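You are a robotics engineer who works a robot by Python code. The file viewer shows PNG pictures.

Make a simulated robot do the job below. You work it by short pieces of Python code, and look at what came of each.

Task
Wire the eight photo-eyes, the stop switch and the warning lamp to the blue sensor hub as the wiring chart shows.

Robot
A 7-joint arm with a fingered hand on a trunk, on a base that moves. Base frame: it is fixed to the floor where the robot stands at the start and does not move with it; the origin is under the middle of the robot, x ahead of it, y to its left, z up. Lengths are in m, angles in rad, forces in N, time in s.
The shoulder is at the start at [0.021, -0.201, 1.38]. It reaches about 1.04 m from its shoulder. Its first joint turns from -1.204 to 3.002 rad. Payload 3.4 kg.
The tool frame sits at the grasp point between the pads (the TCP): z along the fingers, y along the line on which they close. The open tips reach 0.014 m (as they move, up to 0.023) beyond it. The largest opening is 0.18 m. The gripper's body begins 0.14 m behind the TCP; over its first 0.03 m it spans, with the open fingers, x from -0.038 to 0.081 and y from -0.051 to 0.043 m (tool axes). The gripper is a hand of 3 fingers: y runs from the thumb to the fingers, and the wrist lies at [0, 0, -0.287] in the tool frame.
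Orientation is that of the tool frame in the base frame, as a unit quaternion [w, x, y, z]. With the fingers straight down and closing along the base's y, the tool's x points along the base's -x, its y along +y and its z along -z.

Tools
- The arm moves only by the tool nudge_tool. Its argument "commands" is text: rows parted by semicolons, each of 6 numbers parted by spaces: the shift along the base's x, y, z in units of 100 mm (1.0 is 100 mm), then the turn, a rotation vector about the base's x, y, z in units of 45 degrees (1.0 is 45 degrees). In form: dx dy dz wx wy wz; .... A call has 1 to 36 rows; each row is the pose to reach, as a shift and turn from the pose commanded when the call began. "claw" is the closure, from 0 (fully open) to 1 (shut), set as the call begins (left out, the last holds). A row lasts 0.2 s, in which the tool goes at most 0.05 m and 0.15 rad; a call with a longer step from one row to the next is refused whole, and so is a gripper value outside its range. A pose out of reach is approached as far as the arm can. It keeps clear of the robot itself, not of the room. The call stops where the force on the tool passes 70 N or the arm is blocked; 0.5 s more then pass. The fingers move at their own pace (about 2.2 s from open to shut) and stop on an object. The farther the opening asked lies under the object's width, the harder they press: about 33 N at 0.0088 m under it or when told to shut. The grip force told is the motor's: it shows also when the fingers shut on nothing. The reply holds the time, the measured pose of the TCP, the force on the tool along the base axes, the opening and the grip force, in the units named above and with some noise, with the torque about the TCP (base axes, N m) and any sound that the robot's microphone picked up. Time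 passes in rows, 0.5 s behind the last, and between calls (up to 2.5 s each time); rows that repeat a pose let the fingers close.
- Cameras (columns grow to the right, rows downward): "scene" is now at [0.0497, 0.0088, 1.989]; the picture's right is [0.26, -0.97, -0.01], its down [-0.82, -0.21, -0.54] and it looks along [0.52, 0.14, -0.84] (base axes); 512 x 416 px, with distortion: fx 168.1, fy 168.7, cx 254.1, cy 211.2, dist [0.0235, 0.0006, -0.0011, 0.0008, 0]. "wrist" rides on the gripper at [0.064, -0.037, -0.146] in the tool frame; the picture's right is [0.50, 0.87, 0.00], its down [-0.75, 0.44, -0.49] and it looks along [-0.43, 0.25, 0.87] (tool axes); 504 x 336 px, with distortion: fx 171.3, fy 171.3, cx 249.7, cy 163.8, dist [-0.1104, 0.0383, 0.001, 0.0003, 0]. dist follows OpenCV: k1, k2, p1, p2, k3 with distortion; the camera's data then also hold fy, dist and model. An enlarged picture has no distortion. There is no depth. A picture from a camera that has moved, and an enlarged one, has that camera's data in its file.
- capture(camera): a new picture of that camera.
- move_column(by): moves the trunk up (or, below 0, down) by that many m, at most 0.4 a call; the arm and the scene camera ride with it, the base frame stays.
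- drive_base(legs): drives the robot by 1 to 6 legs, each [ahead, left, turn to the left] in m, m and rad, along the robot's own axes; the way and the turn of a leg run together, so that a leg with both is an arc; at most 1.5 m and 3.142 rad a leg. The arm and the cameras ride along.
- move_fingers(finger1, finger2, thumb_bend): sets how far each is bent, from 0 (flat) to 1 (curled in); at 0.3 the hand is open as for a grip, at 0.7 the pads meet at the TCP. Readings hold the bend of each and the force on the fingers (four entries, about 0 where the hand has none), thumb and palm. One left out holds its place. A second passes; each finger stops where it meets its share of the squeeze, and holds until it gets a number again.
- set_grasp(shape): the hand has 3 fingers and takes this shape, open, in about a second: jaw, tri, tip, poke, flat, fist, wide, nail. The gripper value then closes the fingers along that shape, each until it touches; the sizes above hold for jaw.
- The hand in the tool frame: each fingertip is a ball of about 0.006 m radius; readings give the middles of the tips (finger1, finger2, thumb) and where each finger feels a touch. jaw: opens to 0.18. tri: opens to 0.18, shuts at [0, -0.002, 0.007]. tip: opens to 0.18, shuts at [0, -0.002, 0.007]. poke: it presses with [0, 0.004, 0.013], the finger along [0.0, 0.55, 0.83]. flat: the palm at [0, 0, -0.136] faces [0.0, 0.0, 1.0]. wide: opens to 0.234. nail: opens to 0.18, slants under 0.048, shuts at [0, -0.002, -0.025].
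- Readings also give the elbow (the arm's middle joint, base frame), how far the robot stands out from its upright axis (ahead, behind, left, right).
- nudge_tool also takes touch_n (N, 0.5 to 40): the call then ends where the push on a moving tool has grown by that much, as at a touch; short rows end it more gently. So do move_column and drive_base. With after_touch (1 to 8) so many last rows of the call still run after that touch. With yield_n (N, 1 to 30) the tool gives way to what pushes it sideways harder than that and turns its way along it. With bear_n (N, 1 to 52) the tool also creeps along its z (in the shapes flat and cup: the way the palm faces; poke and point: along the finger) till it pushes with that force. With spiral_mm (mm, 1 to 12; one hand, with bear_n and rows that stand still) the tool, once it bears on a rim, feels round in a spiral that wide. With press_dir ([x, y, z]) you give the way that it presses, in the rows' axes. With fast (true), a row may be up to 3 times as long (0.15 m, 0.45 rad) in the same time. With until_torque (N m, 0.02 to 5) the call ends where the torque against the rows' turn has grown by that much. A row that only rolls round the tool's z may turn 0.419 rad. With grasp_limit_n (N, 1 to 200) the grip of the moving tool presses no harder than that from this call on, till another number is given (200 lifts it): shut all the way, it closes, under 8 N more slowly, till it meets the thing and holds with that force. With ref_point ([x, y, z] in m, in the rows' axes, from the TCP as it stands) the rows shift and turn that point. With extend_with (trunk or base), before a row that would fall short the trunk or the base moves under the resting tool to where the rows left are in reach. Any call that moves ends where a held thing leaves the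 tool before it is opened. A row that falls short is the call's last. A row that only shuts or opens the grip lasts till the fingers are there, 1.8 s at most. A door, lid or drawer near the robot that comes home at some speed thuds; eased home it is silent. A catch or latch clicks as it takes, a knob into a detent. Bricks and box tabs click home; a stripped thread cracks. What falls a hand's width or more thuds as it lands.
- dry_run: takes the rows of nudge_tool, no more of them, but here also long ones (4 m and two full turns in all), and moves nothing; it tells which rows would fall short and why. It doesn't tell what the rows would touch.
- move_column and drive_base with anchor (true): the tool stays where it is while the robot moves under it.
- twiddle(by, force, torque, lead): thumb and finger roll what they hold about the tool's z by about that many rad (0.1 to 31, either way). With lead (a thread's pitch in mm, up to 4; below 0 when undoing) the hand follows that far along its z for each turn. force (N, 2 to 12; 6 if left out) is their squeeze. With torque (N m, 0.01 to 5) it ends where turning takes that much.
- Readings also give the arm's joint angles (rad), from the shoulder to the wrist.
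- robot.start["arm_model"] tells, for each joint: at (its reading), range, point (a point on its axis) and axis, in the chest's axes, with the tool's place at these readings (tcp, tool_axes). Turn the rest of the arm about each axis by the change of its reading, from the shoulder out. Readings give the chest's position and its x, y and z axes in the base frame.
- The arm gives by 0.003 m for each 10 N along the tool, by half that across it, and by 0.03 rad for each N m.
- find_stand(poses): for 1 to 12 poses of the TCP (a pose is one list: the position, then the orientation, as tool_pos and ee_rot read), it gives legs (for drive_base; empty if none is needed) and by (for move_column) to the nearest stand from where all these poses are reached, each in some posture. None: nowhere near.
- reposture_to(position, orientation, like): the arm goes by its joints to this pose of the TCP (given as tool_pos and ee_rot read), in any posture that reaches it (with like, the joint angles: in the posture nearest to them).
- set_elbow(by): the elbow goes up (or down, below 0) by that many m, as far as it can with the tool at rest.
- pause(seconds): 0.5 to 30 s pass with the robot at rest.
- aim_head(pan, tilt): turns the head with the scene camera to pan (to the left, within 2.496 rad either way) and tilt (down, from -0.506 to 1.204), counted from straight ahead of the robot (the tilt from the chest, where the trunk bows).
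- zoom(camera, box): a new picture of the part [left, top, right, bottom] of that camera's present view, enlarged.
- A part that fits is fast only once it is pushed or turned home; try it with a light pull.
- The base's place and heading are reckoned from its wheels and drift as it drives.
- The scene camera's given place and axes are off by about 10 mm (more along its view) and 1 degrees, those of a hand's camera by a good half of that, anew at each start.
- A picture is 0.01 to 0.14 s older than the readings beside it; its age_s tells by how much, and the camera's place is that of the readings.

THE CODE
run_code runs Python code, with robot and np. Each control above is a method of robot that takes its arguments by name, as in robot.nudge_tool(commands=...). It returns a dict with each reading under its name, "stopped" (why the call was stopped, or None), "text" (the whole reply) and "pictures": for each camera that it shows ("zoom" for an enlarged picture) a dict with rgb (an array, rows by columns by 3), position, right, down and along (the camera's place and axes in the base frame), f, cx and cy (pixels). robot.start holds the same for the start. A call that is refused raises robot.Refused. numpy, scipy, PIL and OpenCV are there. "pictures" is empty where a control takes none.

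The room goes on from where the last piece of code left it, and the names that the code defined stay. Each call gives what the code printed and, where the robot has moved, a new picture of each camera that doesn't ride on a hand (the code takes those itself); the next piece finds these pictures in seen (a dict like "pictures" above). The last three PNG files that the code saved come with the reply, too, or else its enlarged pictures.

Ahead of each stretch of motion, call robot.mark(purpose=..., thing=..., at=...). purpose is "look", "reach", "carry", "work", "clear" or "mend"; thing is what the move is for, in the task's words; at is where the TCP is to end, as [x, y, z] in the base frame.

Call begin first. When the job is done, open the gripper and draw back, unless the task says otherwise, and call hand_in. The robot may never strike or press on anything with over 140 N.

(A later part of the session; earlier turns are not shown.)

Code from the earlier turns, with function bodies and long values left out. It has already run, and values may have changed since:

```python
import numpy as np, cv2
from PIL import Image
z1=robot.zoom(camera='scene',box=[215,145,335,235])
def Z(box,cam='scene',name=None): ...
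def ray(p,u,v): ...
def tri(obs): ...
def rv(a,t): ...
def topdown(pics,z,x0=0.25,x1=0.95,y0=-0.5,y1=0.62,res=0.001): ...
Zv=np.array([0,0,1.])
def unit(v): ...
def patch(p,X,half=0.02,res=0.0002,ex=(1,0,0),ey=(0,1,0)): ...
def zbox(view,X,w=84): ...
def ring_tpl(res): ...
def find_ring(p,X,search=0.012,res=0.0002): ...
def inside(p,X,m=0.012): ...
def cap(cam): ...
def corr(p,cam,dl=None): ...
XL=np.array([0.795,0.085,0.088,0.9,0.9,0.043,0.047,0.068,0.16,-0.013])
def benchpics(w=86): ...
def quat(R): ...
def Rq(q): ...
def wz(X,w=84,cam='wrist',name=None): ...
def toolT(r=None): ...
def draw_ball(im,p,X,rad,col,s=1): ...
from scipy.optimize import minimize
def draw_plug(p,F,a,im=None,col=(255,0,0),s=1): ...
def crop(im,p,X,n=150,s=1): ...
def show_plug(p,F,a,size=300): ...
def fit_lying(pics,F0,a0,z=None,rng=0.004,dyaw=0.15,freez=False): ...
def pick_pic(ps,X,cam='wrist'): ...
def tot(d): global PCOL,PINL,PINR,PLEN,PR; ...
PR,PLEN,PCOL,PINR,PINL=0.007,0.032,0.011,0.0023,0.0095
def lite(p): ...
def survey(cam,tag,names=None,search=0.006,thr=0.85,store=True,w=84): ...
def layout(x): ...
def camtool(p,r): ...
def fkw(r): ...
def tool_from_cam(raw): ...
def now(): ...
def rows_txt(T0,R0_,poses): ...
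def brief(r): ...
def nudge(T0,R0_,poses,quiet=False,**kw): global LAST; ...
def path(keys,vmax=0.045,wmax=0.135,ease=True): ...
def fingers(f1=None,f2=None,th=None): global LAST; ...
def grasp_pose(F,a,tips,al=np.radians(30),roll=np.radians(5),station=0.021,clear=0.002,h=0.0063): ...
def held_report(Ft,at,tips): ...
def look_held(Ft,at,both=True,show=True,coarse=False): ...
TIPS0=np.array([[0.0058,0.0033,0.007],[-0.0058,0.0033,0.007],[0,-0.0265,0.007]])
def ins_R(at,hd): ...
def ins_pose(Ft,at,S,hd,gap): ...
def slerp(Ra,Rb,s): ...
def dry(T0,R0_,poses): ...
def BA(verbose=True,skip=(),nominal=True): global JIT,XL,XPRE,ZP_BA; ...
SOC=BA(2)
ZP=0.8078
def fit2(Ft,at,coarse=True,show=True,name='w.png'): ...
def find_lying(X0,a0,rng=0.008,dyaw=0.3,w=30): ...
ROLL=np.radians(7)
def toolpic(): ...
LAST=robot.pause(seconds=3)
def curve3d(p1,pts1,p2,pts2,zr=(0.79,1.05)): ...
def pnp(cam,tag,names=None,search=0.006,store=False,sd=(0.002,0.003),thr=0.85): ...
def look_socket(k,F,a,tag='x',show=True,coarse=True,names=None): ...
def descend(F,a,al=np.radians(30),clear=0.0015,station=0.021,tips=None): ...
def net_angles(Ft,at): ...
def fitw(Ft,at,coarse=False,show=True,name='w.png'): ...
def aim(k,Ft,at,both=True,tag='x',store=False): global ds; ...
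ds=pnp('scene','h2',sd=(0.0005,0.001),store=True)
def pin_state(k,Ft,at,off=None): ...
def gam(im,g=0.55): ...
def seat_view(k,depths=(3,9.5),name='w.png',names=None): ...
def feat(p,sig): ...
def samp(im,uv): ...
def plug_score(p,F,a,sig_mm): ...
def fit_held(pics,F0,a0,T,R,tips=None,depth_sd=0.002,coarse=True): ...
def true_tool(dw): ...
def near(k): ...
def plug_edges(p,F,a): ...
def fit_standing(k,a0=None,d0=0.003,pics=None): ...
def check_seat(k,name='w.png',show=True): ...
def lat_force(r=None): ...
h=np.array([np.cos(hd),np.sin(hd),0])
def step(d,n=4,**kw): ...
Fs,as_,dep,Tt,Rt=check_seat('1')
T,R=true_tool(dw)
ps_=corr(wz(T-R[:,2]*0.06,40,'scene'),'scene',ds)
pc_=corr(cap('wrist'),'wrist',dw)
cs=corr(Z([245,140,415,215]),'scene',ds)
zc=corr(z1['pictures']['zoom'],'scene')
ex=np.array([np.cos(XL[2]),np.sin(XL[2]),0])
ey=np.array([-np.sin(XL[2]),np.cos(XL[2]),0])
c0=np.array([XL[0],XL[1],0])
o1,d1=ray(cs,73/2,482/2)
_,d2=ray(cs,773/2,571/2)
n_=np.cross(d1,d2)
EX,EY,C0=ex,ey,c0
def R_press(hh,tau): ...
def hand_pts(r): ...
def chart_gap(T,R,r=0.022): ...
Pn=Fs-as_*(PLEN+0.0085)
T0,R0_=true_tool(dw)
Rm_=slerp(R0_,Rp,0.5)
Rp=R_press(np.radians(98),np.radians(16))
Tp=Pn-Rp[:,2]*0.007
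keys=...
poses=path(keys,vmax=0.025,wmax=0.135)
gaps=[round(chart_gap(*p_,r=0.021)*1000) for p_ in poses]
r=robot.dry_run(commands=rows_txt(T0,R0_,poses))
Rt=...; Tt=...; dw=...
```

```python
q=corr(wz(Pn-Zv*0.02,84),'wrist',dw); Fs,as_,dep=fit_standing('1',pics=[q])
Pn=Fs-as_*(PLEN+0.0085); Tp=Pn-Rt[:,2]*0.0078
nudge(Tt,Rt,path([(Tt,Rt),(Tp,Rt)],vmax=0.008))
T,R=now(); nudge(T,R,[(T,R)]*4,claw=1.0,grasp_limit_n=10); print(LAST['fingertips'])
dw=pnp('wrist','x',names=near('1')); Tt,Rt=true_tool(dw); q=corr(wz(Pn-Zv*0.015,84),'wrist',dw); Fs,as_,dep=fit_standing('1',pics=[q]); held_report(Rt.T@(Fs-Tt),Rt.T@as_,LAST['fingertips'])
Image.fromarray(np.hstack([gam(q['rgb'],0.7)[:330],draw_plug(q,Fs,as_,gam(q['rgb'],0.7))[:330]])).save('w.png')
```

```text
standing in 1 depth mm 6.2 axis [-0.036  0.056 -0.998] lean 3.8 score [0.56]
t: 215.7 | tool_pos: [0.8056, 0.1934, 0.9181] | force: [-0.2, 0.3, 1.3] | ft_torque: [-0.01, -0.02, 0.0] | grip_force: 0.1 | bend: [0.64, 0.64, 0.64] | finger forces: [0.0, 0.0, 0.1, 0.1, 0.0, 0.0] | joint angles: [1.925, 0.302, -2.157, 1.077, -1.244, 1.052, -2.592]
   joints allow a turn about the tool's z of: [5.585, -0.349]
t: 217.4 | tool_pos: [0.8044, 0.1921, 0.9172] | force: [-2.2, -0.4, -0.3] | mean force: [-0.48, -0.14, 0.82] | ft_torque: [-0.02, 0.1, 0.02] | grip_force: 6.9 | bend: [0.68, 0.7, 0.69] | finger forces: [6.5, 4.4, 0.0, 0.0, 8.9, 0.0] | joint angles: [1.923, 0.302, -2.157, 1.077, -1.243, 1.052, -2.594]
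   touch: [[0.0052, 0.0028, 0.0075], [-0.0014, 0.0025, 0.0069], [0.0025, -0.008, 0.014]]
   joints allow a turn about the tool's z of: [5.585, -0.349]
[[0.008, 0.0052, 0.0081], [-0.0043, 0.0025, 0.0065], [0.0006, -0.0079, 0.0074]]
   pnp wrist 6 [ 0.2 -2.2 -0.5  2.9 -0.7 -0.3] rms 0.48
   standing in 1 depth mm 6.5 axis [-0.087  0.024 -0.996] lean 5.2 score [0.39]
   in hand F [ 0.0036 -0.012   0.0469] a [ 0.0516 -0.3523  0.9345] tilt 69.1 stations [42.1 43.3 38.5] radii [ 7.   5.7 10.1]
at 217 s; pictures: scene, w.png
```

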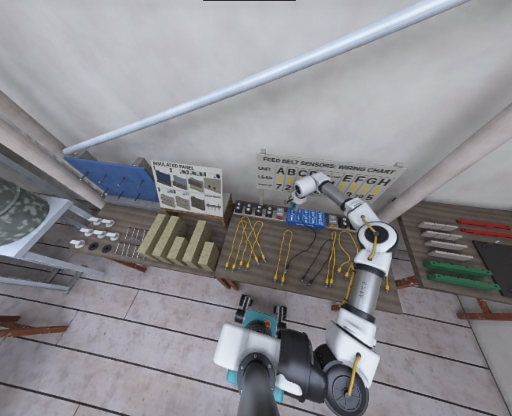

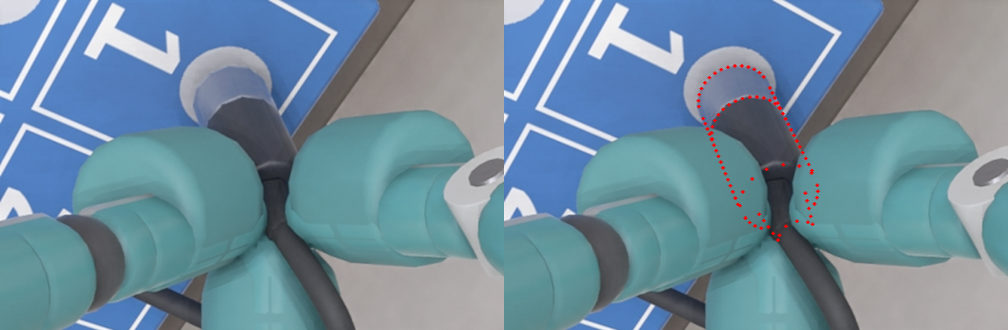

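```python
def depth_w(k,dw):
    q=corr(wz(SOC[k]+Zv*0.02,84),'wrist',dw)
    S=SOC[k]
    def pose(x): a=unit([x[0]*0.05,x[1]*0.05,-1]); return S+a*(x[2]*1e-3-PINL),a
    def sc(x,sg): F,a=pose(x); return -plug_score(q,F,a,sg)
    c=[np.array([i,j,d],float) for i in (-2,-1,0,1,2) for j in (-2,-1,0,1,2) for d in (3,4.5,6,7.5,9,10.5)]; c.sort(key=lambda x:sc(x,0.5)); best=[]
    for x in c[:3]:
        r=minimize(sc,x,args=(0.25,),method='Nelder-Mead',options=dict(initial_simplex=np.vstack([x,x+np.eye(3)*0.5]),xatol=0.04,fatol=3e-4)); best.append((r.fun,r.x))
    f,x=min(best,key=lambda t:t[0]); return (*pose(x),x[2],-f,q)
def Fm(): return np.array(LAST.get('mean force') or LAST['force'])
robot.mark(purpose='work',thing='black lead into hub port 1',at=(Tt-Zv*0.008).tolist())
T00=Tt.copy(); cmd=np.zeros(3); ims=[]; d=as_*[1,1,0]*0.04-Zv*0.002
for i in range(9):
    step(d); cmd+=d; f=Fm(); dw=pnp('wrist','x',names=['1','2','3','6','7','8','STOP']); Tt,Rt=true_tool(dw); Fs,as_,dep,s,q=depth_w('1',dw)
    print(i,'cmd',(cmd*1e3).round(1),'true',((Tt-T00)*1e3).round(1),'F',f.round(1),'grip',LAST['grip_force'],'depth',dep.round(1),as_[:2].round(2),round(s,2),LAST['fingertips'],[l for l in LAST['text'].split('\n') if 'heard' in l or 'stopped' in l])
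    ims.append(gam(q['rgb'],0.7)[:330,90:410])
    if f[2]>30 or LAST['stopped'] or 'heard' in LAST['text'] or dep>9.2: break
    d=-0.003*Zv+f*[1,1,0]*0.0004
ims+= [ims[0]*0]*10
Image.fromarray(np.vstack([np.hstack(ims[:5]),np.hstack(ims[5:10])])).save('w.png')
```

```text
pnp wrist 3 [ 0.5 -2.5 -0.5  1.5  0.2 -0. ] rms 0.18
0 cmd [-3.5  1.  -2. ] true [-2.8  1.2 -0.4] F [-0.4 -0.1  2.9] grip 10.0 depth 7.1 [-0.02  0.01] 0.4 [[0.008, 0.0052, 0.0081], [-0.0043, 0.0025, 0.0065], [0.0, -0.0059, 0.0063]] []
   pnp wrist 3 [ 0.4 -2.6 -0.5  1.5  0.2 -0.1] rms 0.18
1 cmd [-3.6  0.9 -5. ] true [-2.9  1.2 -0.7] F [-0.3 -0.5  6.7] grip 10.1 depth 7.2 [-0.04  0.02] 0.39 [[0.008, 0.0052, 0.0081], [-0.0043, 0.0025, 0.0065], [0.0004, -0.0052, 0.0077]] []
   pnp wrist 3 [ 0.3 -2.5  0.4  0.7  0.3 -0.3] rms 0.07
2 cmd [-3.8  0.7 -8. ] true [-2.8  1.3 -2.6] F [-0.5 -0.6  9.1] grip 9.8 depth 8.8 [-0.06  0.  ] 0.4 [[0.0084, 0.0062, 0.0077], [-0.0043, 0.0025, 0.0065], [-0.0002, -0.0051, 0.006]] []
   pnp wrist 3 [-0.9 -2.   0.2  0.6  0.1 -1.2] rms 0.14
3 cmd [ -4.    0.5 -11. ] true [-2.6  1.5 -4.7] F [-1.  -0.8 10.1] grip 9.4 depth 10.3 [-0.06 -0.01] 0.39 [[0.0084, 0.0062, 0.0077], [-0.0043, 0.0025, 0.0065], [-0.0002, -0.0051, 0.006]] ['heard: snap']
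at 222 s; pictures: scene, w.png
```

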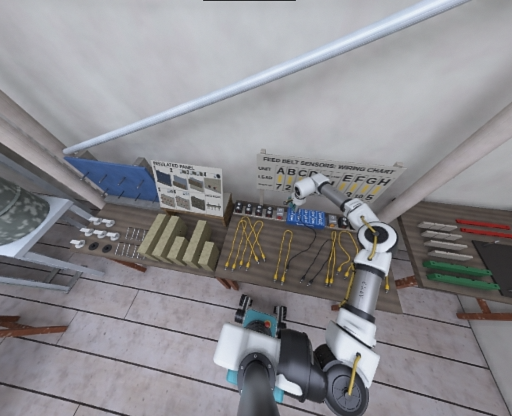

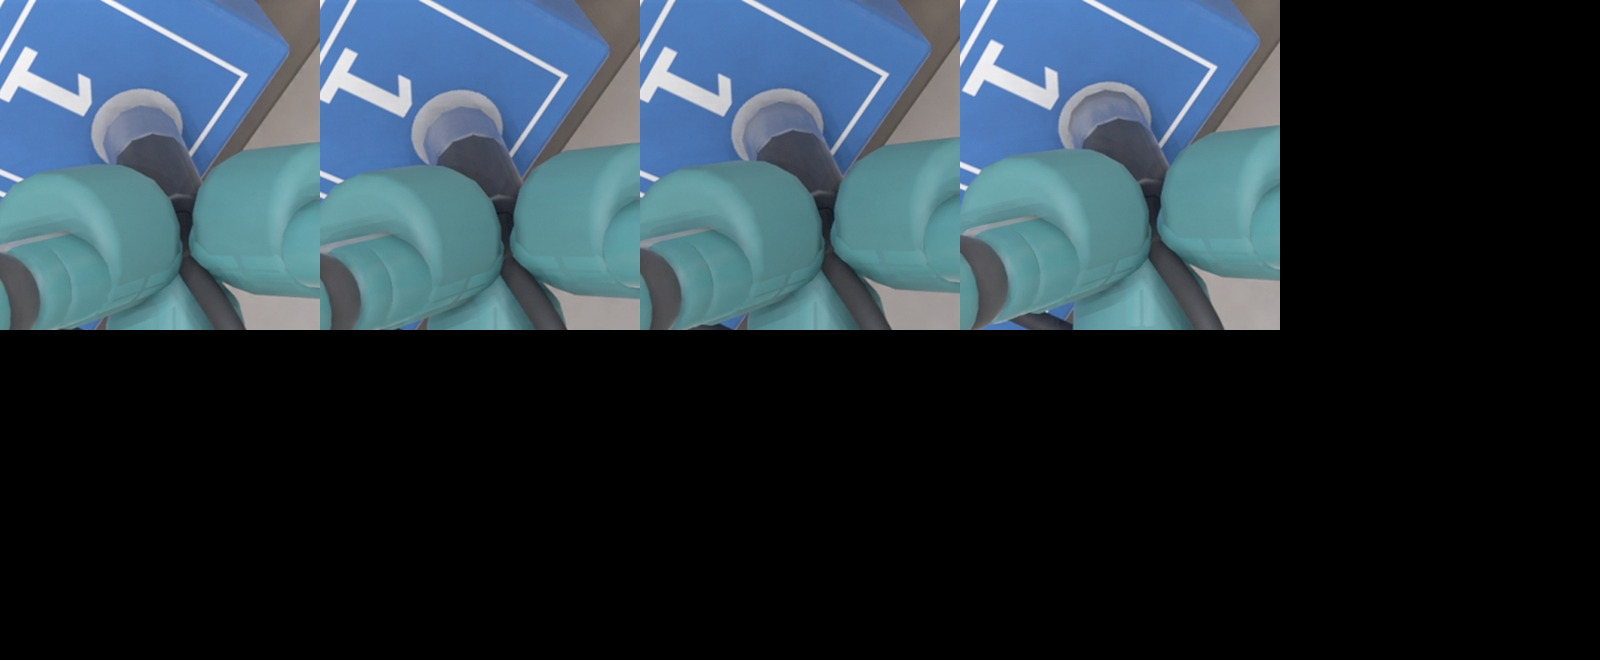

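```python
robot.mark(purpose='work',thing='black lead in hub port 1',at=(Tt+Zv*0.002).tolist())
T,R=now(); nudge(T,R,[(T+Zv*0.004,R),(T+Zv*0.008,R)]+[(T+Zv*0.010,R)]*3); print(LAST['fingertips'])
dw=pnp('wrist','x',names=['1','2','3','6','7','8','STOP']); T2,R2=true_tool(dw); Fs,as_,dep,s,q=depth_w('1',dw); print((T2-Tt)*1000,dep,as_,s)
Image.fromarray(gam(q['rgb'],0.7)).save('w.png')
```

```text
t: 223.7 | tool_pos: [0.8018, 0.1935, 0.9161] | force: [0.7, 0.1, -2.8] | mean force: [0.23, 0.84, -0.24] | ft_torque: [-0.05, 0.05, 0.01] | grip_force: 6.7 | bend: [0.68, 0.7, 0.7] | finger forces: [5.1, 3.6, 0.1, 0.0, 5.0, 0.1] | joint angles: [1.927, 0.307, -2.155, 1.098, -1.255, 1.049, -2.576]
   touch: [[0.0048, 0.0027, 0.0081], [-0.0004, 0.0013, 0.0086], [0.001, -0.0017, 0.008]]
   joints allow a turn about the tool's z of: [5.585, -0.349]
[[0.0081, 0.0055, 0.0078], [-0.0054, 0.0014, 0.0066], [0.0, -0.0055, 0.0074]]
   pnp wrist 3 [ 0.3 -2.3 -0.   0.8  0.6 -1.3] rms 0.2
[-0.4209 -0.9391  2.45  ] 10.228925425795527 [-0.0056  0.0244 -0.9997] 0.4048330922495755
at 224 s; pictures: scene, w.png
```

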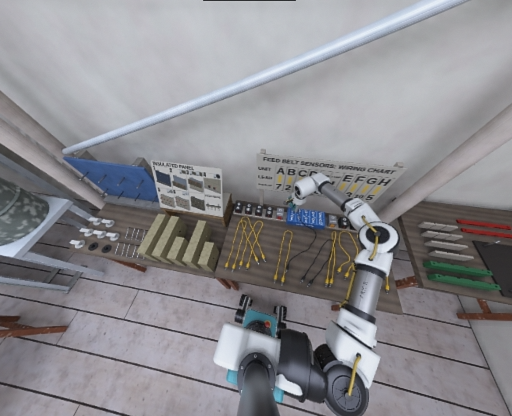

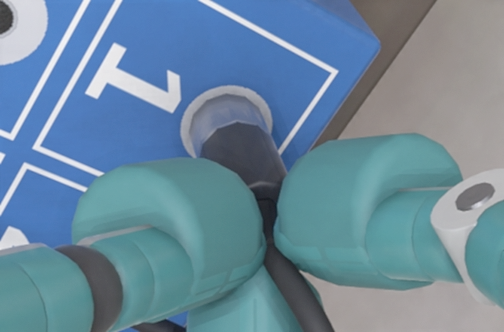

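```python
DONE={'1':'K1'}
def bench(name='td.png',z=None):
    view=corr(cap('scene'),'scene',ds); out=[]
    for x in (0.74,0.46):
        for y in (0.45,0.12,-0.2): out.append(corr(Z(zbox(view,[x,y,0.81],92)),'scene',ds))
    td=topdown(out,ZP if z is None else z); Image.fromarray(td).save(name); return out
bp=bench()
```

```text
at 224 s; pictures: td.png
```

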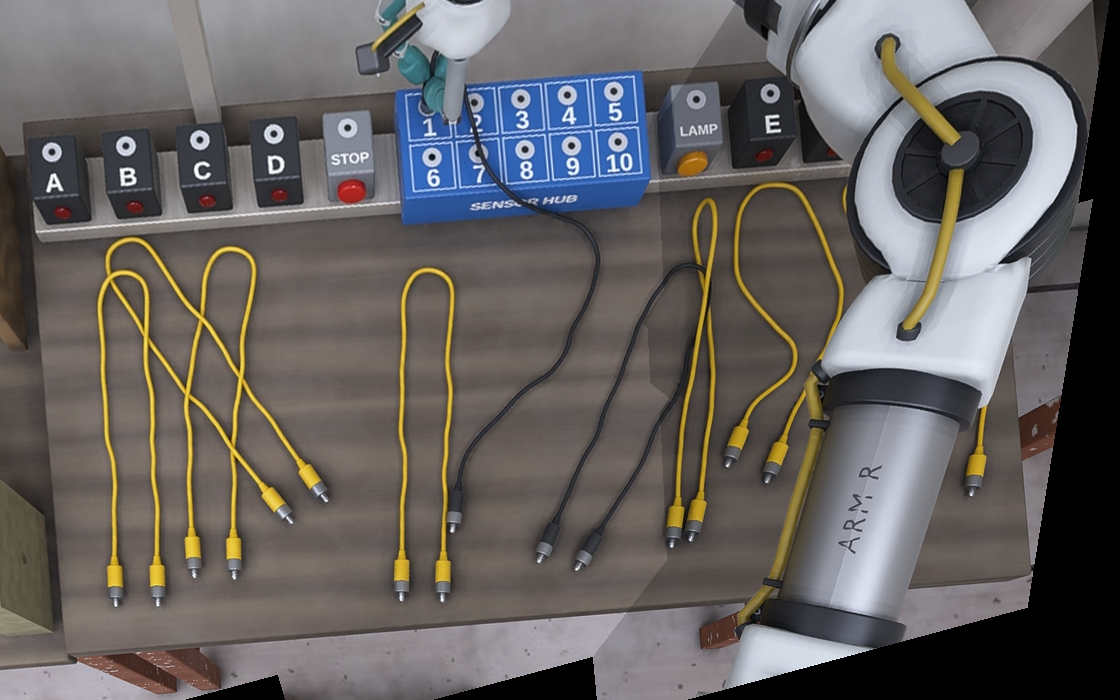

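```python
def td2w(u,v): return np.array([0.95-v*0.001,0.62-u*0.001,ZP])
def locate(front,rear,**kw):
    F0=td2w(*front); return find_lying(F0,F0-td2w(*rear),**kw)
def reach_ok(T0,R0_,poses):
    r=robot.dry_run(commands=rows_txt(T0,R0_,poses)); ok='every row is in reach' in r['text']
    if not ok: print('DRY:',r['text'][:700])
    return ok
def leave_to_pick(F,a,thing,zc=0.975,al=np.radians(30),hover=0.025,claw=0.84):
    Tg,Rg=grasp_pose(F,a,TIPS0,al=al,roll=ROLL,clear=0.002,h=0.006); T0,R0_=now(); Te=Tg+Zv*hover
    up=T0-R0_[:,2]*0.035-EX*0.006
    m1=up+(Te-up)*0.22; m1[2]=zc; m2=up+(Te-up)*0.78; m2[2]=0.915
    poses=[(T0,R0_)]+path([(T0,R0_),(up,R0_),(m1,slerp(R0_,Rg,0.15)),(m2,slerp(R0_,Rg,0.8)),(Te,Rg)],vmax=0.042)
    print('chart gap',round(min(chart_gap(*p_) for p_ in poses)*1000),'rows',len(poses))
    if not reach_ok(T0,R0_,poses): raise RuntimeError('reach')
    robot.mark(purpose='reach',thing=thing,at=Tg.tolist())
    nudge(T0,R0_,poses,claw=claw,grasp_limit_n=9)
    if LAST['stopped']: raise RuntimeError('stopped')
    return Tg,Rg
Fb,ab=locate((443,590),(443,560),rng=0.004,dyaw=0.15)
Tg,Rg=leave_to_pick(Fb,ab,'yellow lead for photo-eye D')
fingers(0.70,0.70,0.61)
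p=toolpic(); s1=wz([0.78,0.14,0.87],44,'scene')
Image.fromarray(np.hstack([p['rgb'][:332],s1['rgb'][42:374]])).save('w.png')
```

```text
scene fit [0.3569 0.1774 0.8078] [-0.9999  0.015   0.    ] 0.62
chart gap 12 rows 18
t: 229.4 | tool_pos: [0.3797, 0.1675, 0.8429] | force: [-0.3, -0.6, -0.4] | ft_torque: [0.0, 0.01, 0.01] | grip_force: 0.1 | bend: [0.63, 0.63, 0.63] | finger forces: [0.0, 0.1, 0.1, 0.0, 0.0, 0.0] | joint angles: [1.815, 0.497, -2.183, 1.81, -1.056, 1.342, -0.45]
   joints allow a turn about the tool's z of: [3.665, -2.618]
t: 230.8 | tool_pos: [0.3793, 0.1673, 0.8427] | force: [-0.1, 0.4, -0.1] | mean force: [-0.07, 0.03, 0.11] | ft_torque: [0.02, 0.03, -0.01] | grip_force: 0.1 | bend: [0.7, 0.7, 0.61] | finger forces: [0.0, 0.0, 0.0, 0.0, 0.0, 0.1] | joint angles: [1.813, 0.497, -2.185, 1.81, -1.056, 1.342, -0.45]
   tips [[0.0058, 0.0026, 0.0083], [-0.0055, 0.0042, 0.0073], [0.0, -0.0271, 0.0073]] gap 0.0152
at 231 s; pictures: scene, w.png
```

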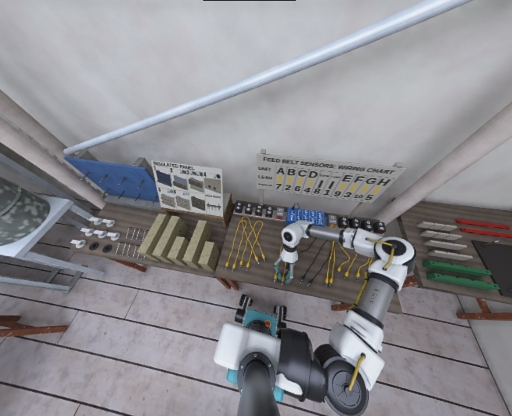

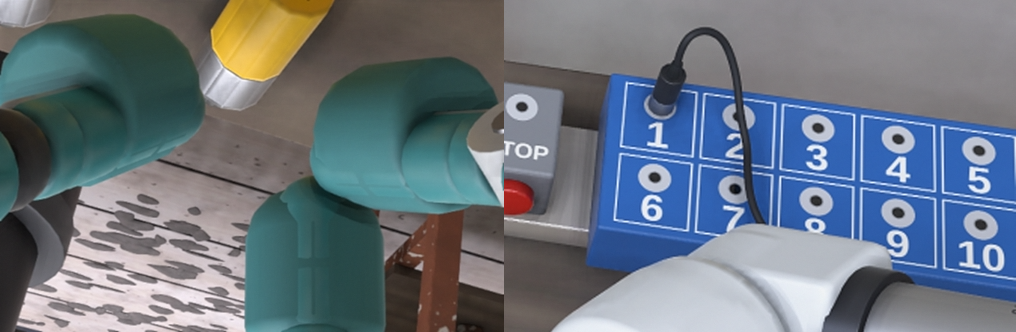

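```python
FT0,AT0=np.array([-0.0171,-0.0103,0.0192]),unit([-0.858,-0.015,0.513])
def grip(F,a,thing,limit=10,clear=0.002,station=0.021):
    robot.mark(purpose='reach',thing=thing,at=(F-a*station+Zv*0.01).tolist())
    F,a,T1,R1=descend(F,a,clear=clear,station=station)
    if 'changed by as much' not in (LAST['stopped'] or ''): print('NO TOUCH')
    dn=-Zv*0.0005
    nudge(T1,R1,[(T1+dn,R1)]*4,claw=1.0,grasp_limit_n=limit)
    if LAST['finger forces'][4]<4: 
        T1,R1=now(); nudge(T1,R1,[(T1,R1)]*2,claw=1.0)
    T1,R1=now(); Ft,at=R1.T@(F-T1),R1.T@a; Ft[1]=-0.0103
    Ft,at,T,R,im=fitw(Ft,at)
    if LAST['finger forces'][4]<4 or abs(LAST['fingertips'][2][1]+0.0205)>0.003: raise RuntimeError('bad grip')
    return Ft,at
def carry_keys(T0,R0_,Th,Rh,zc=0.955,xs=0.095):
    pre=Th-EX*xs; v=(pre-T0)*[1,1,0]; pre=pre-v*0.0; pre[2]=zc
    k1=T0+Zv*0.028; k2=T0+v*0.35; k2[2]=0.885; k3=T0+v*0.75; k3[2]=zc-0.015
    return [(k1,R0_),(k2,slerp(R0_,Rh,0.45)),(k3,slerp(R0_,Rh,0.88)),(pre,Rh)]
def carry1(k,Ft,at,hdg,thing,zc=0.955,xs=0.11):
    T0,R0_=now(); Th,Rh=ins_pose(Ft,at,SOC[k],hdg,0.010); keys=carry_keys(T0,R0_,Th,Rh,zc,xs)
    poses=[(T0+Zv*h_,R0_) for h_ in (0.005,0.013)]+path([(T0+Zv*0.013,R0_)]+keys,vmax=0.03,wmax=0.11)
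    if not reach_ok(T0,R0_,poses+[(Th,Rh)]): raise RuntimeError('reach')
    robot.mark(purpose='carry',thing=thing,at=Th.tolist())
    nudge(T0,R0_,poses)
    if LAST['stopped']: raise RuntimeError('stopped')
    F1_,a1_,T,R,im=fitw(Ft,at,show=False); print('   turned in hand by',np.degrees(np.arccos(min(1,a1_@at))).round(1))
    s1=wz(SOC[k]-EX*0.07,56,'scene'); Image.fromarray(np.hstack([im,s1['rgb'][42:374]])).save('w.png')
    return F1_,a1_
Ft,at=grip(Fb,ab,'yellow lead for photo-eye D')
hd=np.radians(35); Ft,at=carry1('4',Ft,at,hd,'yellow lead to hub port 4')
```

```text
wrist fit [0.3553 0.1769 0.8078] [-0.9999  0.012   0.    ] 0.68 shift [-1.6 -0.5  0. ]
stopped: stopped in row 8: the force on the tool changed by as much as was asked; the commanded pose now lies on the row's line, as far along as the tool got | t: 233.1 | tool_pos: [0.3793, 0.17, 0.8176] | force: [1.2, 0.1, 1.6] | ft_torque: [0.02, -0.01, -0.02] | grip_force: 0.7 | bend: [0.7, 0.7, 0.61] | finger forces: [0.0, 0.1, 0.0, 0.0, 1.9, 0.1] | joint angles: [1.768, 0.489, -2.194, 1.794, -1.089, 1.306, -0.456]
   touch: [-, -, [0.0041, -0.028, 0.0143]]
   joints allow a turn about the tool's z of: [3.665, -2.618]
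   stopped in row 8: the force on the tool changed by as much as was asked; the commanded pose now lies on the row's line, as far along as the tool got
   off [-0.5  2.   1.1]
t: 234.8 | tool_pos: [0.379, 0.1677, 0.8163] | force: [0.3, 0.5, -0.1] | mean force: [-0.09, -0.01, 0.1] | ft_torque: [-0.02, 0.02, -0.01] | grip_force: 6.7 | bend: [0.7, 0.71, 0.63] | finger forces: [0.1, 0.0, 0.0, 0.0, 6.6, 0.0] | joint angles: [1.766, 0.489, -2.194, 1.791, -1.091, 1.306, -0.457]
   touch: [-, -, [0.0003, -0.0173, 0.0082]]
   joints allow a turn about the tool's z of: [3.665, -2.618]
   in hand F [-0.0154 -0.0113  0.0181] a [-0.8623 -0.0348  0.5051] tilt 30.3 stations [22.5 15.2 18.5] radii [12.2 12.8 10.5]
   score 0.47
   contact angles toward tips (f1,f2,thumb) [-6. 14. 12.]
t: 240.4 | tool_pos: [0.7066, 0.043, 0.9558] | force: [0.0, 0.0, 0.0] | ft_torque: [0.0, 0.02, 0.03] | grip_force: 7.5 | bend: [0.7, 0.71, 0.63] | finger forces: [0.0, 0.0, 0.1, 0.1, 6.2, 0.1] | joint angles: [1.862, 1.264, -2.107, 1.88, -1.611, 0.208, -1.609]
   touch: [-, -, [0.0003, -0.0178, 0.0088]]
   joints allow a turn about the tool's z of: [6.283, -1.571]
   in hand F [-0.0165 -0.0108  0.0174] a [-0.91   -0.0116  0.4144] tilt 24.5 stations [22.8 15.2 19.2] radii [12.3 12.8 10.7]
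   score 0.53
   contact angles toward tips (f1,f2,thumb) [-0. 16. 17.]
   turned in hand by 6.0
at 241 s; pictures: scene, w.png
```

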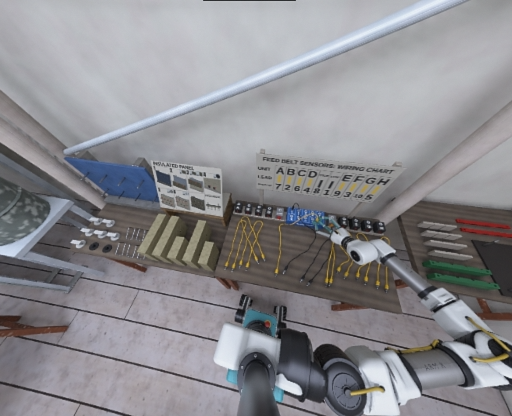

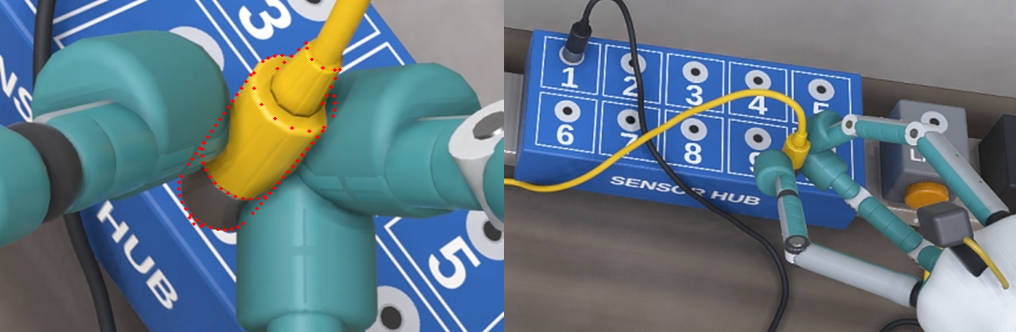

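```python
out=bench('td.png')
s1=wz(SOC['8']-EX*0.03,60,'scene',name='s.png')
Ft,at,T,R,im=fitw(Ft,at)
print(T, LAST['finger forces'])
```

```text
in hand F [-0.0166 -0.0107  0.0176] a [-0.91   -0.0106  0.4145] tilt 24.5 stations [23.  15.4 19.4] radii [12.2 12.8 10.8]
   score 0.54
   contact angles toward tips (f1,f2,thumb) [ 1. 17. 18.]
[0.7086 0.0428 0.9539] [0.0, 0.0, 0.1, 0.1, 6.2, 0.1]
at 241 s; pictures: td.png, s.png, w.png
```

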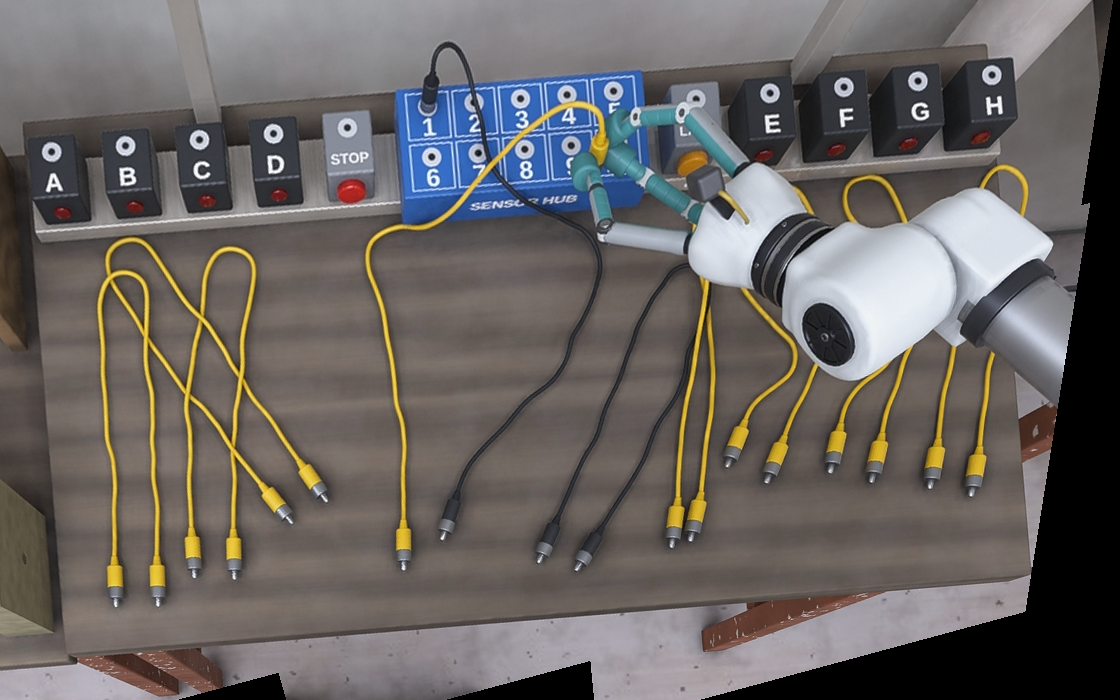

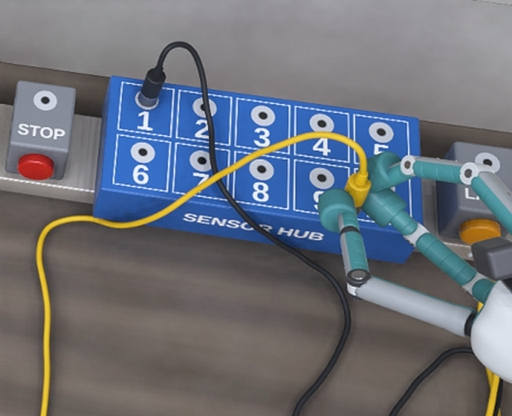

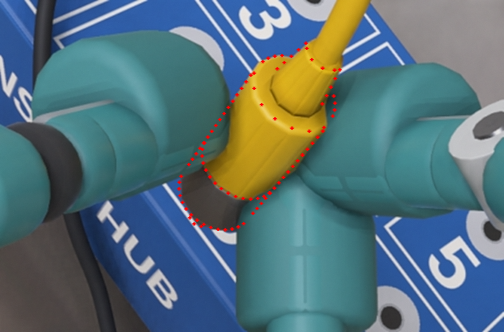

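```python
k='4'; hd=np.radians(35)
T0,R0_=now(); Th,Rh=ins_pose(Ft,at,SOC[k],hd,0.010)
m=T0+(Th-T0)*np.array([0.75,0.75,0.35])
poses=path([(T0,R0_),(m,slerp(R0_,Rh,0.8)),(Th,Rh)],vmax=0.02,wmax=0.08)
print(Th,len(poses),'chart gap',min(chart_gap(*p_) for p_ in poses))
if reach_ok(T0,R0_,poses):
    robot.mark(purpose='carry',thing='yellow lead plug for hub port 4',at=Th.tolist())
    nudge(T0,R0_,poses)
    Ft,at,Tt,Rt,F,a=aim(k,Ft,at)
```

```text
[0.8152 0.0514 0.9063] 8 chart gap 0.04629729804788649
t: 243.4 | tool_pos: [0.814, 0.0526, 0.9083] | force: [0.1, -0.4, -0.2] | ft_torque: [-0.02, -0.01, 0.03] | grip_force: 6.3 | bend: [0.7, 0.71, 0.63] | finger forces: [0.0, 0.0, 0.0, 0.1, 6.4, 0.0] | joint angles: [1.171, 1.054, -1.491, 1.522, -0.993, 0.136, -2.426]
   touch: [-, -, [0.0004, -0.0168, 0.0075]]
   joints allow a turn about the tool's z of: [6.283, -0.698]
   pnp wrist 7 [-0.5 -0.4  0.8  3.5 -0.4 -0.3] rms 0.64
   wrist only: tip-hole [ 0.7  2.4 10.8] axis [ 0.027  0.028 -0.999] score 0.47
   both: tip-hole [ 1.   2.5 11.1] axis [ 0.057  0.039 -0.998] score [0.44, 0.39]
   in hand F [-0.0159 -0.0108  0.0185] a [-0.8817 -0.0098  0.4718] tilt 28.1 stations [22.9 15.4 19.4] radii [12.3 12.9 10.7]
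at 243 s; pictures: scene, w.png
```

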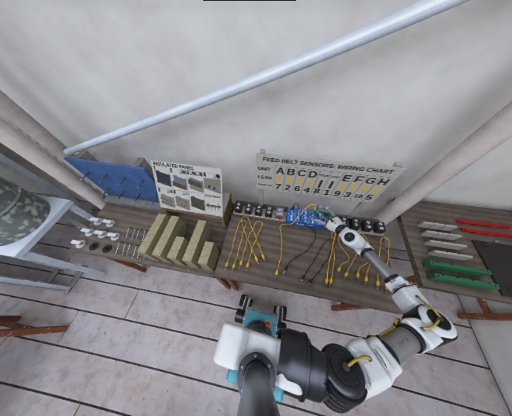

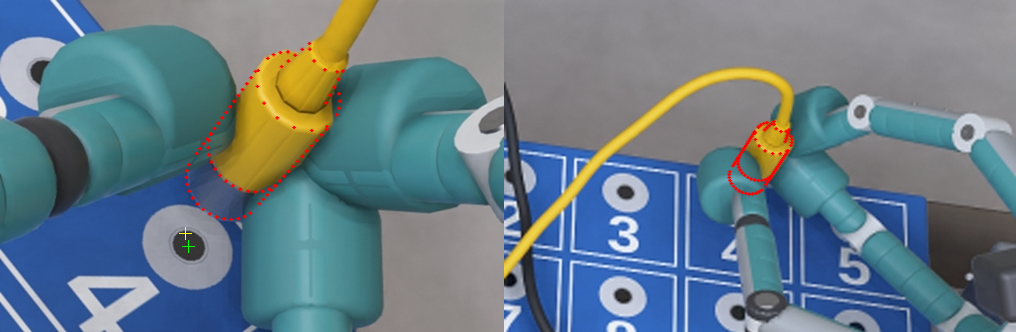

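```python
def go_gap(k,Ft,at,Tt,Rt,hdg,gap,n=3,**kw):
    Th,Rh=ins_pose(Ft,at,SOC[k],hdg,gap)
    poses=[(Tt+(Th-Tt)*np.array([min(1,s*1.5),min(1,s*1.5),s]),slerp(Rt,Rh,min(1,s*1.5))) for s in np.linspace(0,1,n+1)[1:]]
    return nudge(Tt,Rt,poses,**kw)
robot.mark(purpose='carry',thing='yellow lead plug for hub port 4',at=ins_pose(Ft,at,SOC[k],hd,-0.004)[0].tolist())
go_gap(k,Ft,at,Tt,Rt,hd,0.002)
Ft,at,Tt,Rt,F,a=aim(k,Ft,at)
```

```text
t: 244.4 | tool_pos: [0.8149, 0.0508, 0.8993] | force: [0.5, 0.2, -1.3] | ft_torque: [-0.01, 0.0, -0.02] | grip_force: 7.1 | bend: [0.7, 0.71, 0.63] | finger forces: [0.0, 0.1, 0.0, 0.0, 6.3, 0.0] | joint angles: [1.318, 1.044, -1.648, 1.499, -1.068, 0.171, -2.281]
   touch: [-, -, [-0.0003, -0.0165, 0.0084]]
   joints allow a turn about the tool's z of: [6.283, -0.873]
   pnp wrist 6 [-0.6  0.7  1.   1.7 -1.6 -1. ] rms 0.35
   wrist only: tip-hole [-0.2 -0.3  1.7] axis [-0.031 -0.009 -0.999] score 0.5
   both: tip-hole [-0.5 -0.4  2.5] axis [-0.025 -0.006 -1.   ] score [0.46, 0.38]
   in hand F [-0.0157 -0.0109  0.0179] a [-0.8916 -0.0179  0.4524] tilt 26.9 stations [22.4 14.9 18.7] radii [12.2 12.8 10.8]
at 244 s; pictures: scene, w.png
```

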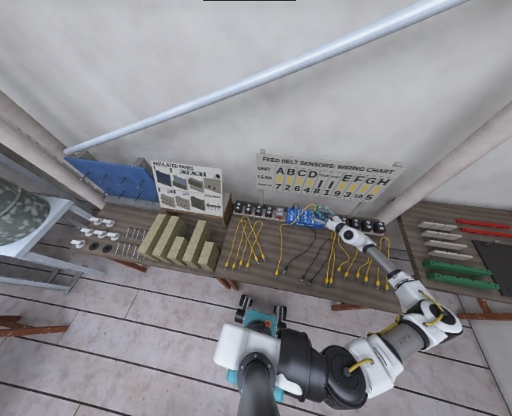

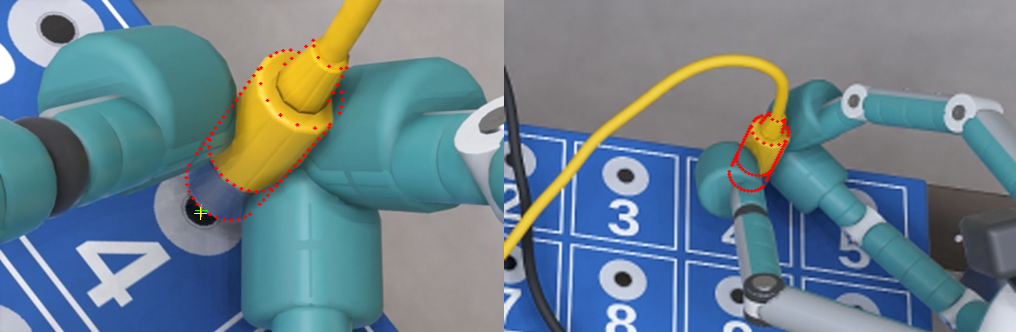

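```python
def lower(k,Ft,at,Tt,Rt,F,a,depth=0.008,tn=4.5):
    e=(SOC[k]-(F+a*PINL))*[1,1,0]; g=(F+a*PINL-SOC[k])[2]
    ds_=np.arange(0.0015,g+depth+1e-4,0.0015)
    poses=[(Tt+e-Zv*d_,Rt) for d_ in ds_]
    robot.mark(purpose='work',thing='plug into socket '+k,at=poses[-1][0].tolist())
    nudge(Tt,Rt,poses,touch_n=tn); print('   stopped:',LAST['stopped'])
lower(k,Ft,at,Tt,Rt,F,a)
Fs,as_,dep,Tt,Rt=check_seat(k)
```

```text
stopped: stopped in row 7: the force on the tool changed by as much as was asked; the commanded pose now lies on the row's line, as far along as the tool got | t: 246.5 | tool_pos: [0.8137, 0.0504, 0.8937] | force: [-0.8, 0.3, 1.6] | ft_torque: [0.03, -0.03, 0.0] | grip_force: 10.0 | bend: [0.7, 0.71, 0.63] | finger forces: [0.0, 0.0, 0.1, 0.0, 9.1, 0.1] | joint angles: [1.288, 1.04, -1.625, 1.492, -1.059, 0.169, -2.304]
   touch: [-, -, [-0.0004, -0.0169, 0.0065]]
   joints allow a turn about the tool's z of: [6.283, -0.873]
   stopped in row 7: the force on the tool changed by as much as was asked; the commanded pose now lies on the row's line, as far along as the tool got
   stopped: stopped in row 7: the force on the tool changed by as much as was asked; the commanded pose now lies on the row's line, as far along as the tool got
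   pnp wrist 8 [-0.8 -0.3  0.7  1.  -3.9 -1.4] rms 0.55
   standing in 4 depth mm 3.3 axis [ 0.001  0.024 -1.   ] lean 1.4 score [0.45, 0.38]
   in hand F [-0.0152 -0.0107  0.0185] a [-0.8742 -0.0273  0.4849] tilt 29.0 stations [22.1 15.9 19.2] radii [13.  12.2 10.4]
   contact angles toward tips (f1,f2,thumb) [-1. 18. 16.]
at 246 s; pictures: scene, w.png
```

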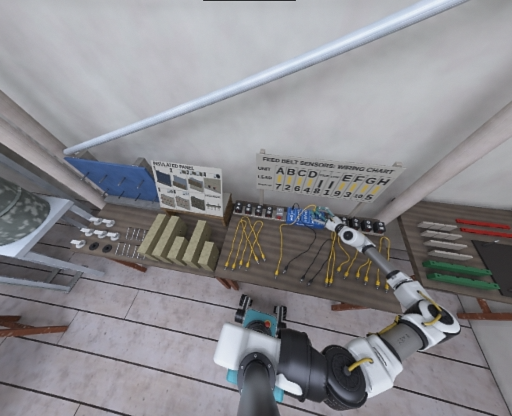

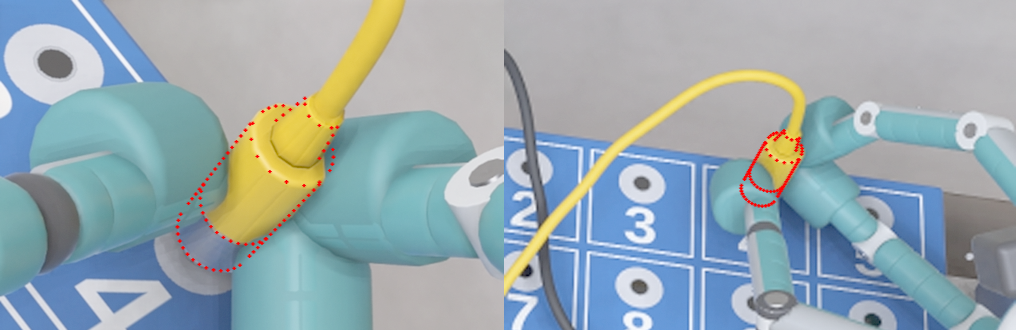

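```python
hv=np.array([np.cos(hd),np.sin(hd),0])
T0,R0_=now(); d=-Zv*0.004-hv*0.001
nudge(T0,R0_,[(T0+d*s,R0_) for s in (0.35,0.7,1,1)])
print(LAST['text'][-300:])
Fs,as_,dep,Tt,Rt=check_seat(k)
```

```text
t: 247.6 | tool_pos: [0.8149, 0.0506, 0.8924] | force: [-0.5, 0.4, 5.1] | ft_torque: [0.07, 0.03, 0.01] | grip_force: 10.1 | bend: [0.7, 0.71, 0.63] | finger forces: [0.1, 0.1, 0.1, 0.0, 10.1, 0.1] | joint angles: [1.271, 1.038, -1.609, 1.489, -1.051, 0.169, -2.318]
   touch: [-, -, [0.0004, -0.0167, 0.0068]]
   joints allow a turn about the tool's z of: [6.283, -0.873]
0.873]
trunk travel left (down, up): [-0.31, 0.232]
robot x, y, heading: [0.0563, 0.2467, 0.002]
stands out: [0.771, 0.276, 0.263, 0.591]
chest position: [0.0813, 0.2427, 1.2037]
chest axes: [[0.9978, 0.0032, -0.0659], [-0.0029, 1.0, 0.0049], [0.0659, -0.0047, 0.9978]]
head pan, tilt: [0.258, 1.005]
   pnp wrist 8 [-0.3  0.6  0.5  2.3 -2.3 -0.4] rms 0.5
   standing in 4 depth mm 4.0 axis [-0.     0.027 -1.   ] lean 1.6 score [0.44, 0.39]
   in hand F [-0.0145 -0.0105  0.0181] a [-0.8746 -0.0273  0.4841] tilt 29.0 stations [22.5 16.1 18.4] radii [12.4 11.9 10.5]
   contact angles toward tips (f1,f2,thumb) [-1. 18. 16.]
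at 248 s; pictures: scene, w.png
```

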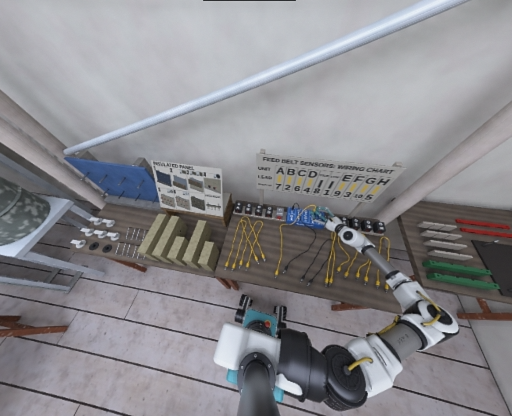

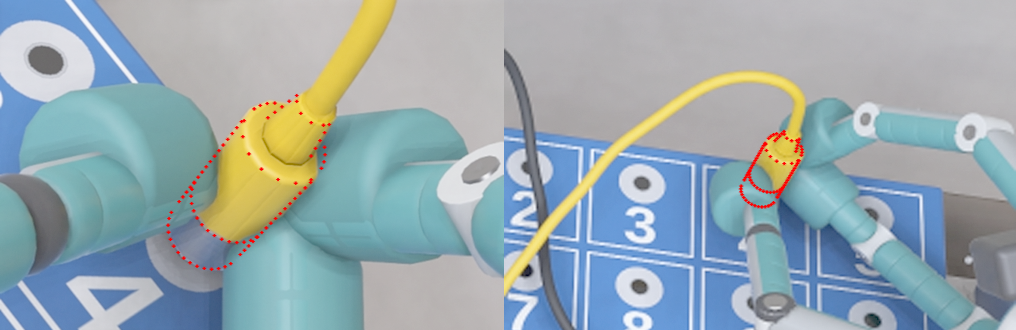

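```python
T0,R0_=now(); d=-Zv*0.004-hv*0.001
nudge(T0,R0_,[(T0,R0_)]+[(T0+d*s,R0_) for s in (0.35,0.7,1,1)],claw=1.0,grasp_limit_n=20)
print(LAST.get('heard'))
Fs,as_,dep,Tt,Rt=check_seat(k)
```

```text
t: 248.7 | tool_pos: [0.8129, 0.0511, 0.89] | force: [-1.5, 0.8, 8.3] | ft_torque: [0.15, 0.03, 0.02] | grip_force: 20.3 | bend: [0.7, 0.71, 0.63] | finger forces: [0.0, 0.1, 0.1, 0.0, 19.9, 0.0] | joint angles: [1.253, 1.038, -1.593, 1.487, -1.044, 0.168, -2.335]
   touch: [-, -, [-0.0005, -0.0159, 0.0065]]
   joints allow a turn about the tool's z of: [6.283, -0.698]
None
   pnp wrist 8 [ 0.2 -0.   0.8 -0.8 -0.7 -0.3] rms 0.41
   standing in 4 depth mm 4.8 axis [ 0.014  0.076 -0.997] lean 4.5 score [0.41, 0.36]
   in hand F [-0.0134 -0.0104  0.0182] a [-0.8543 -0.0608  0.5162] tilt 31.1 stations [21.8 16.  17.4] radii [11.1 11.3 10.5]
   contact angles toward tips (f1,f2,thumb) [-2. 20. 15.]
at 249 s; pictures: scene, w.png
```

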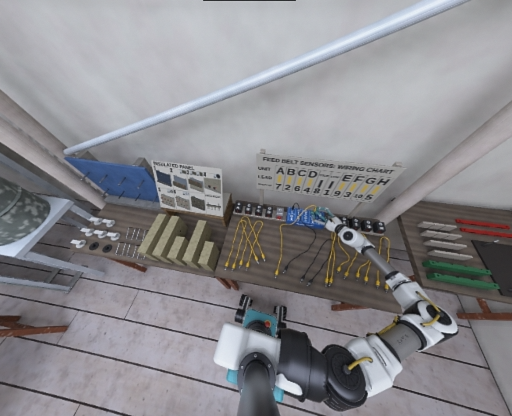

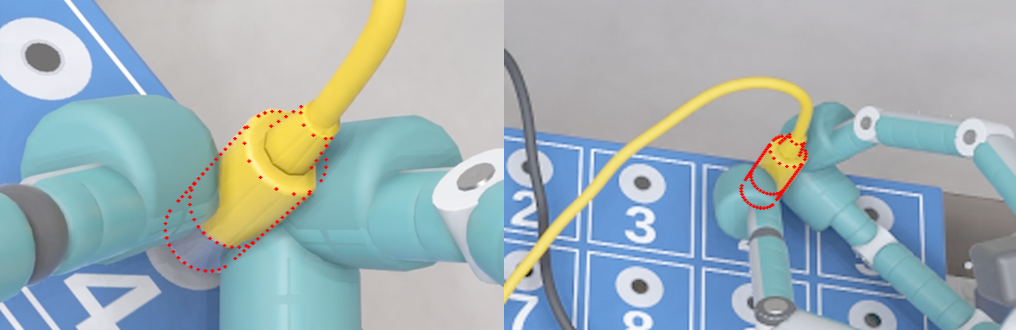

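```python
T0,R0_=now(); d=np.array([-0.001,0.0009,-0.004])
nudge(T0,R0_,[(T0+d*s,R0_) for s in (0.35,0.7,1,1)])
print(LAST.get('heard'))
Fs,as_,dep,Tt,Rt=check_seat(k)
```

```text
t: 249.6 | tool_pos: [0.8135, 0.0508, 0.8888] | force: [-0.8, 0.0, 11.8] | ft_torque: [0.13, -0.01, 0.03] | grip_force: 19.4 | bend: [0.7, 0.71, 0.63] | finger forces: [0.1, 0.0, 0.0, 0.0, 20.1, 0.0] | joint angles: [1.241, 1.037, -1.585, 1.487, -1.042, 0.162, -2.342]
   touch: [-, -, [0.0002, -0.0165, 0.0064]]
   joints allow a turn about the tool's z of: [6.283, -0.698]
None
   pnp wrist 7 [-0.1 -0.1  1.9  1.1 -3.1 -0.6] rms 0.36
   standing in 4 depth mm 6.2 axis [ 0.033  0.047 -0.998] lean 3.3 score [0.42, 0.38]
   in hand F [-0.0131 -0.0097  0.0184] a [-0.8579 -0.0252  0.5132] tilt 30.9 stations [20.8 16.8 18.2] radii [11. 11. 10.]
   contact angles toward tips (f1,f2,thumb) [ 0. 22. 17.]
at 252 s; pictures: scene, w.png
```

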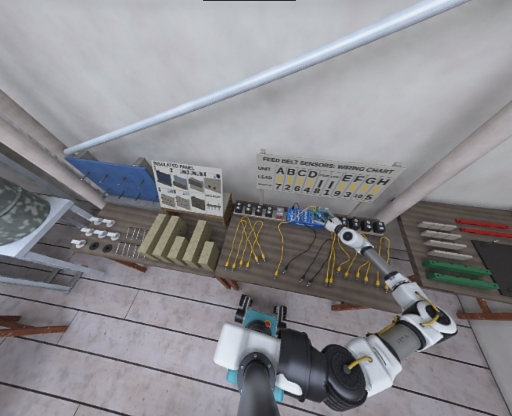

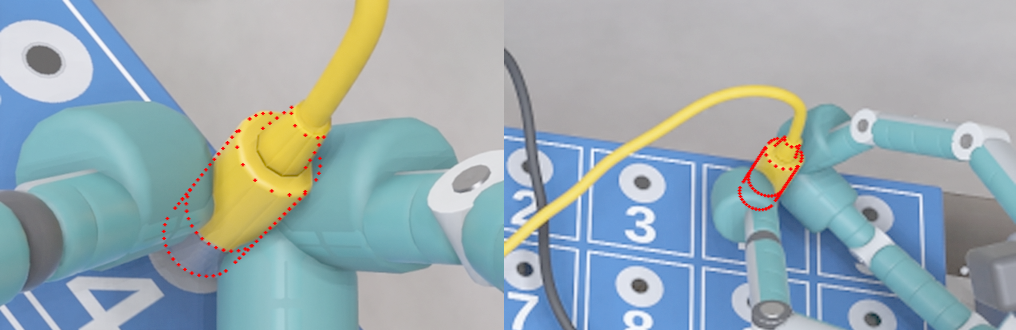

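```python
T0,R0_=now(); d=np.array([-0.0006,0.0003,-0.004])
nudge(T0,R0_,[(T0+d*s,R0_) for s in (0.2,0.45,0.7,1,1)],claw=1.0,grasp_limit_n=27)
print(LAST.get('heard'), LAST['stopped'])
Fs,as_,dep,Tt,Rt=check_seat(k)
```

```text
t: 252.7 | tool_pos: [0.8114, 0.0511, 0.8849] | force: [-1.6, 0.1, 11.8] | ft_torque: [0.04, 0.1, 0.05] | grip_force: 26.5 | bend: [0.7, 0.71, 0.63] | finger forces: [0.0, 3.4, 0.0, 0.1, 27.8, 0.0] | joint angles: [1.234, 1.035, -1.58, 1.484, -1.042, 0.161, -2.347]
   touch: [-, [-0.0307, 0.0164, -0.0174], [0.001, -0.0146, 0.0061]]
   joints allow a turn about the tool's z of: [6.283, -0.698]
   heard: snap
snap None
   pnp wrist 7 [-1.2 -0.3  0.9  1.2 -4.7  0.6] rms 0.45
   standing in 4 depth mm -3.5 axis [ 0.033  0.059 -0.998] lean 3.9 score [0.35, 0.41]
   in hand F [-0.002  -0.009   0.0121] a [-0.8535 -0.0365  0.5198] tilt 31.3 stations [9.6 5.6 5.3] radii [10.9 10.9 10.2]
   contact angles toward tips (f1,f2,thumb) [ 1. 23. 17.]
at 253 s; pictures: scene, w.png
```

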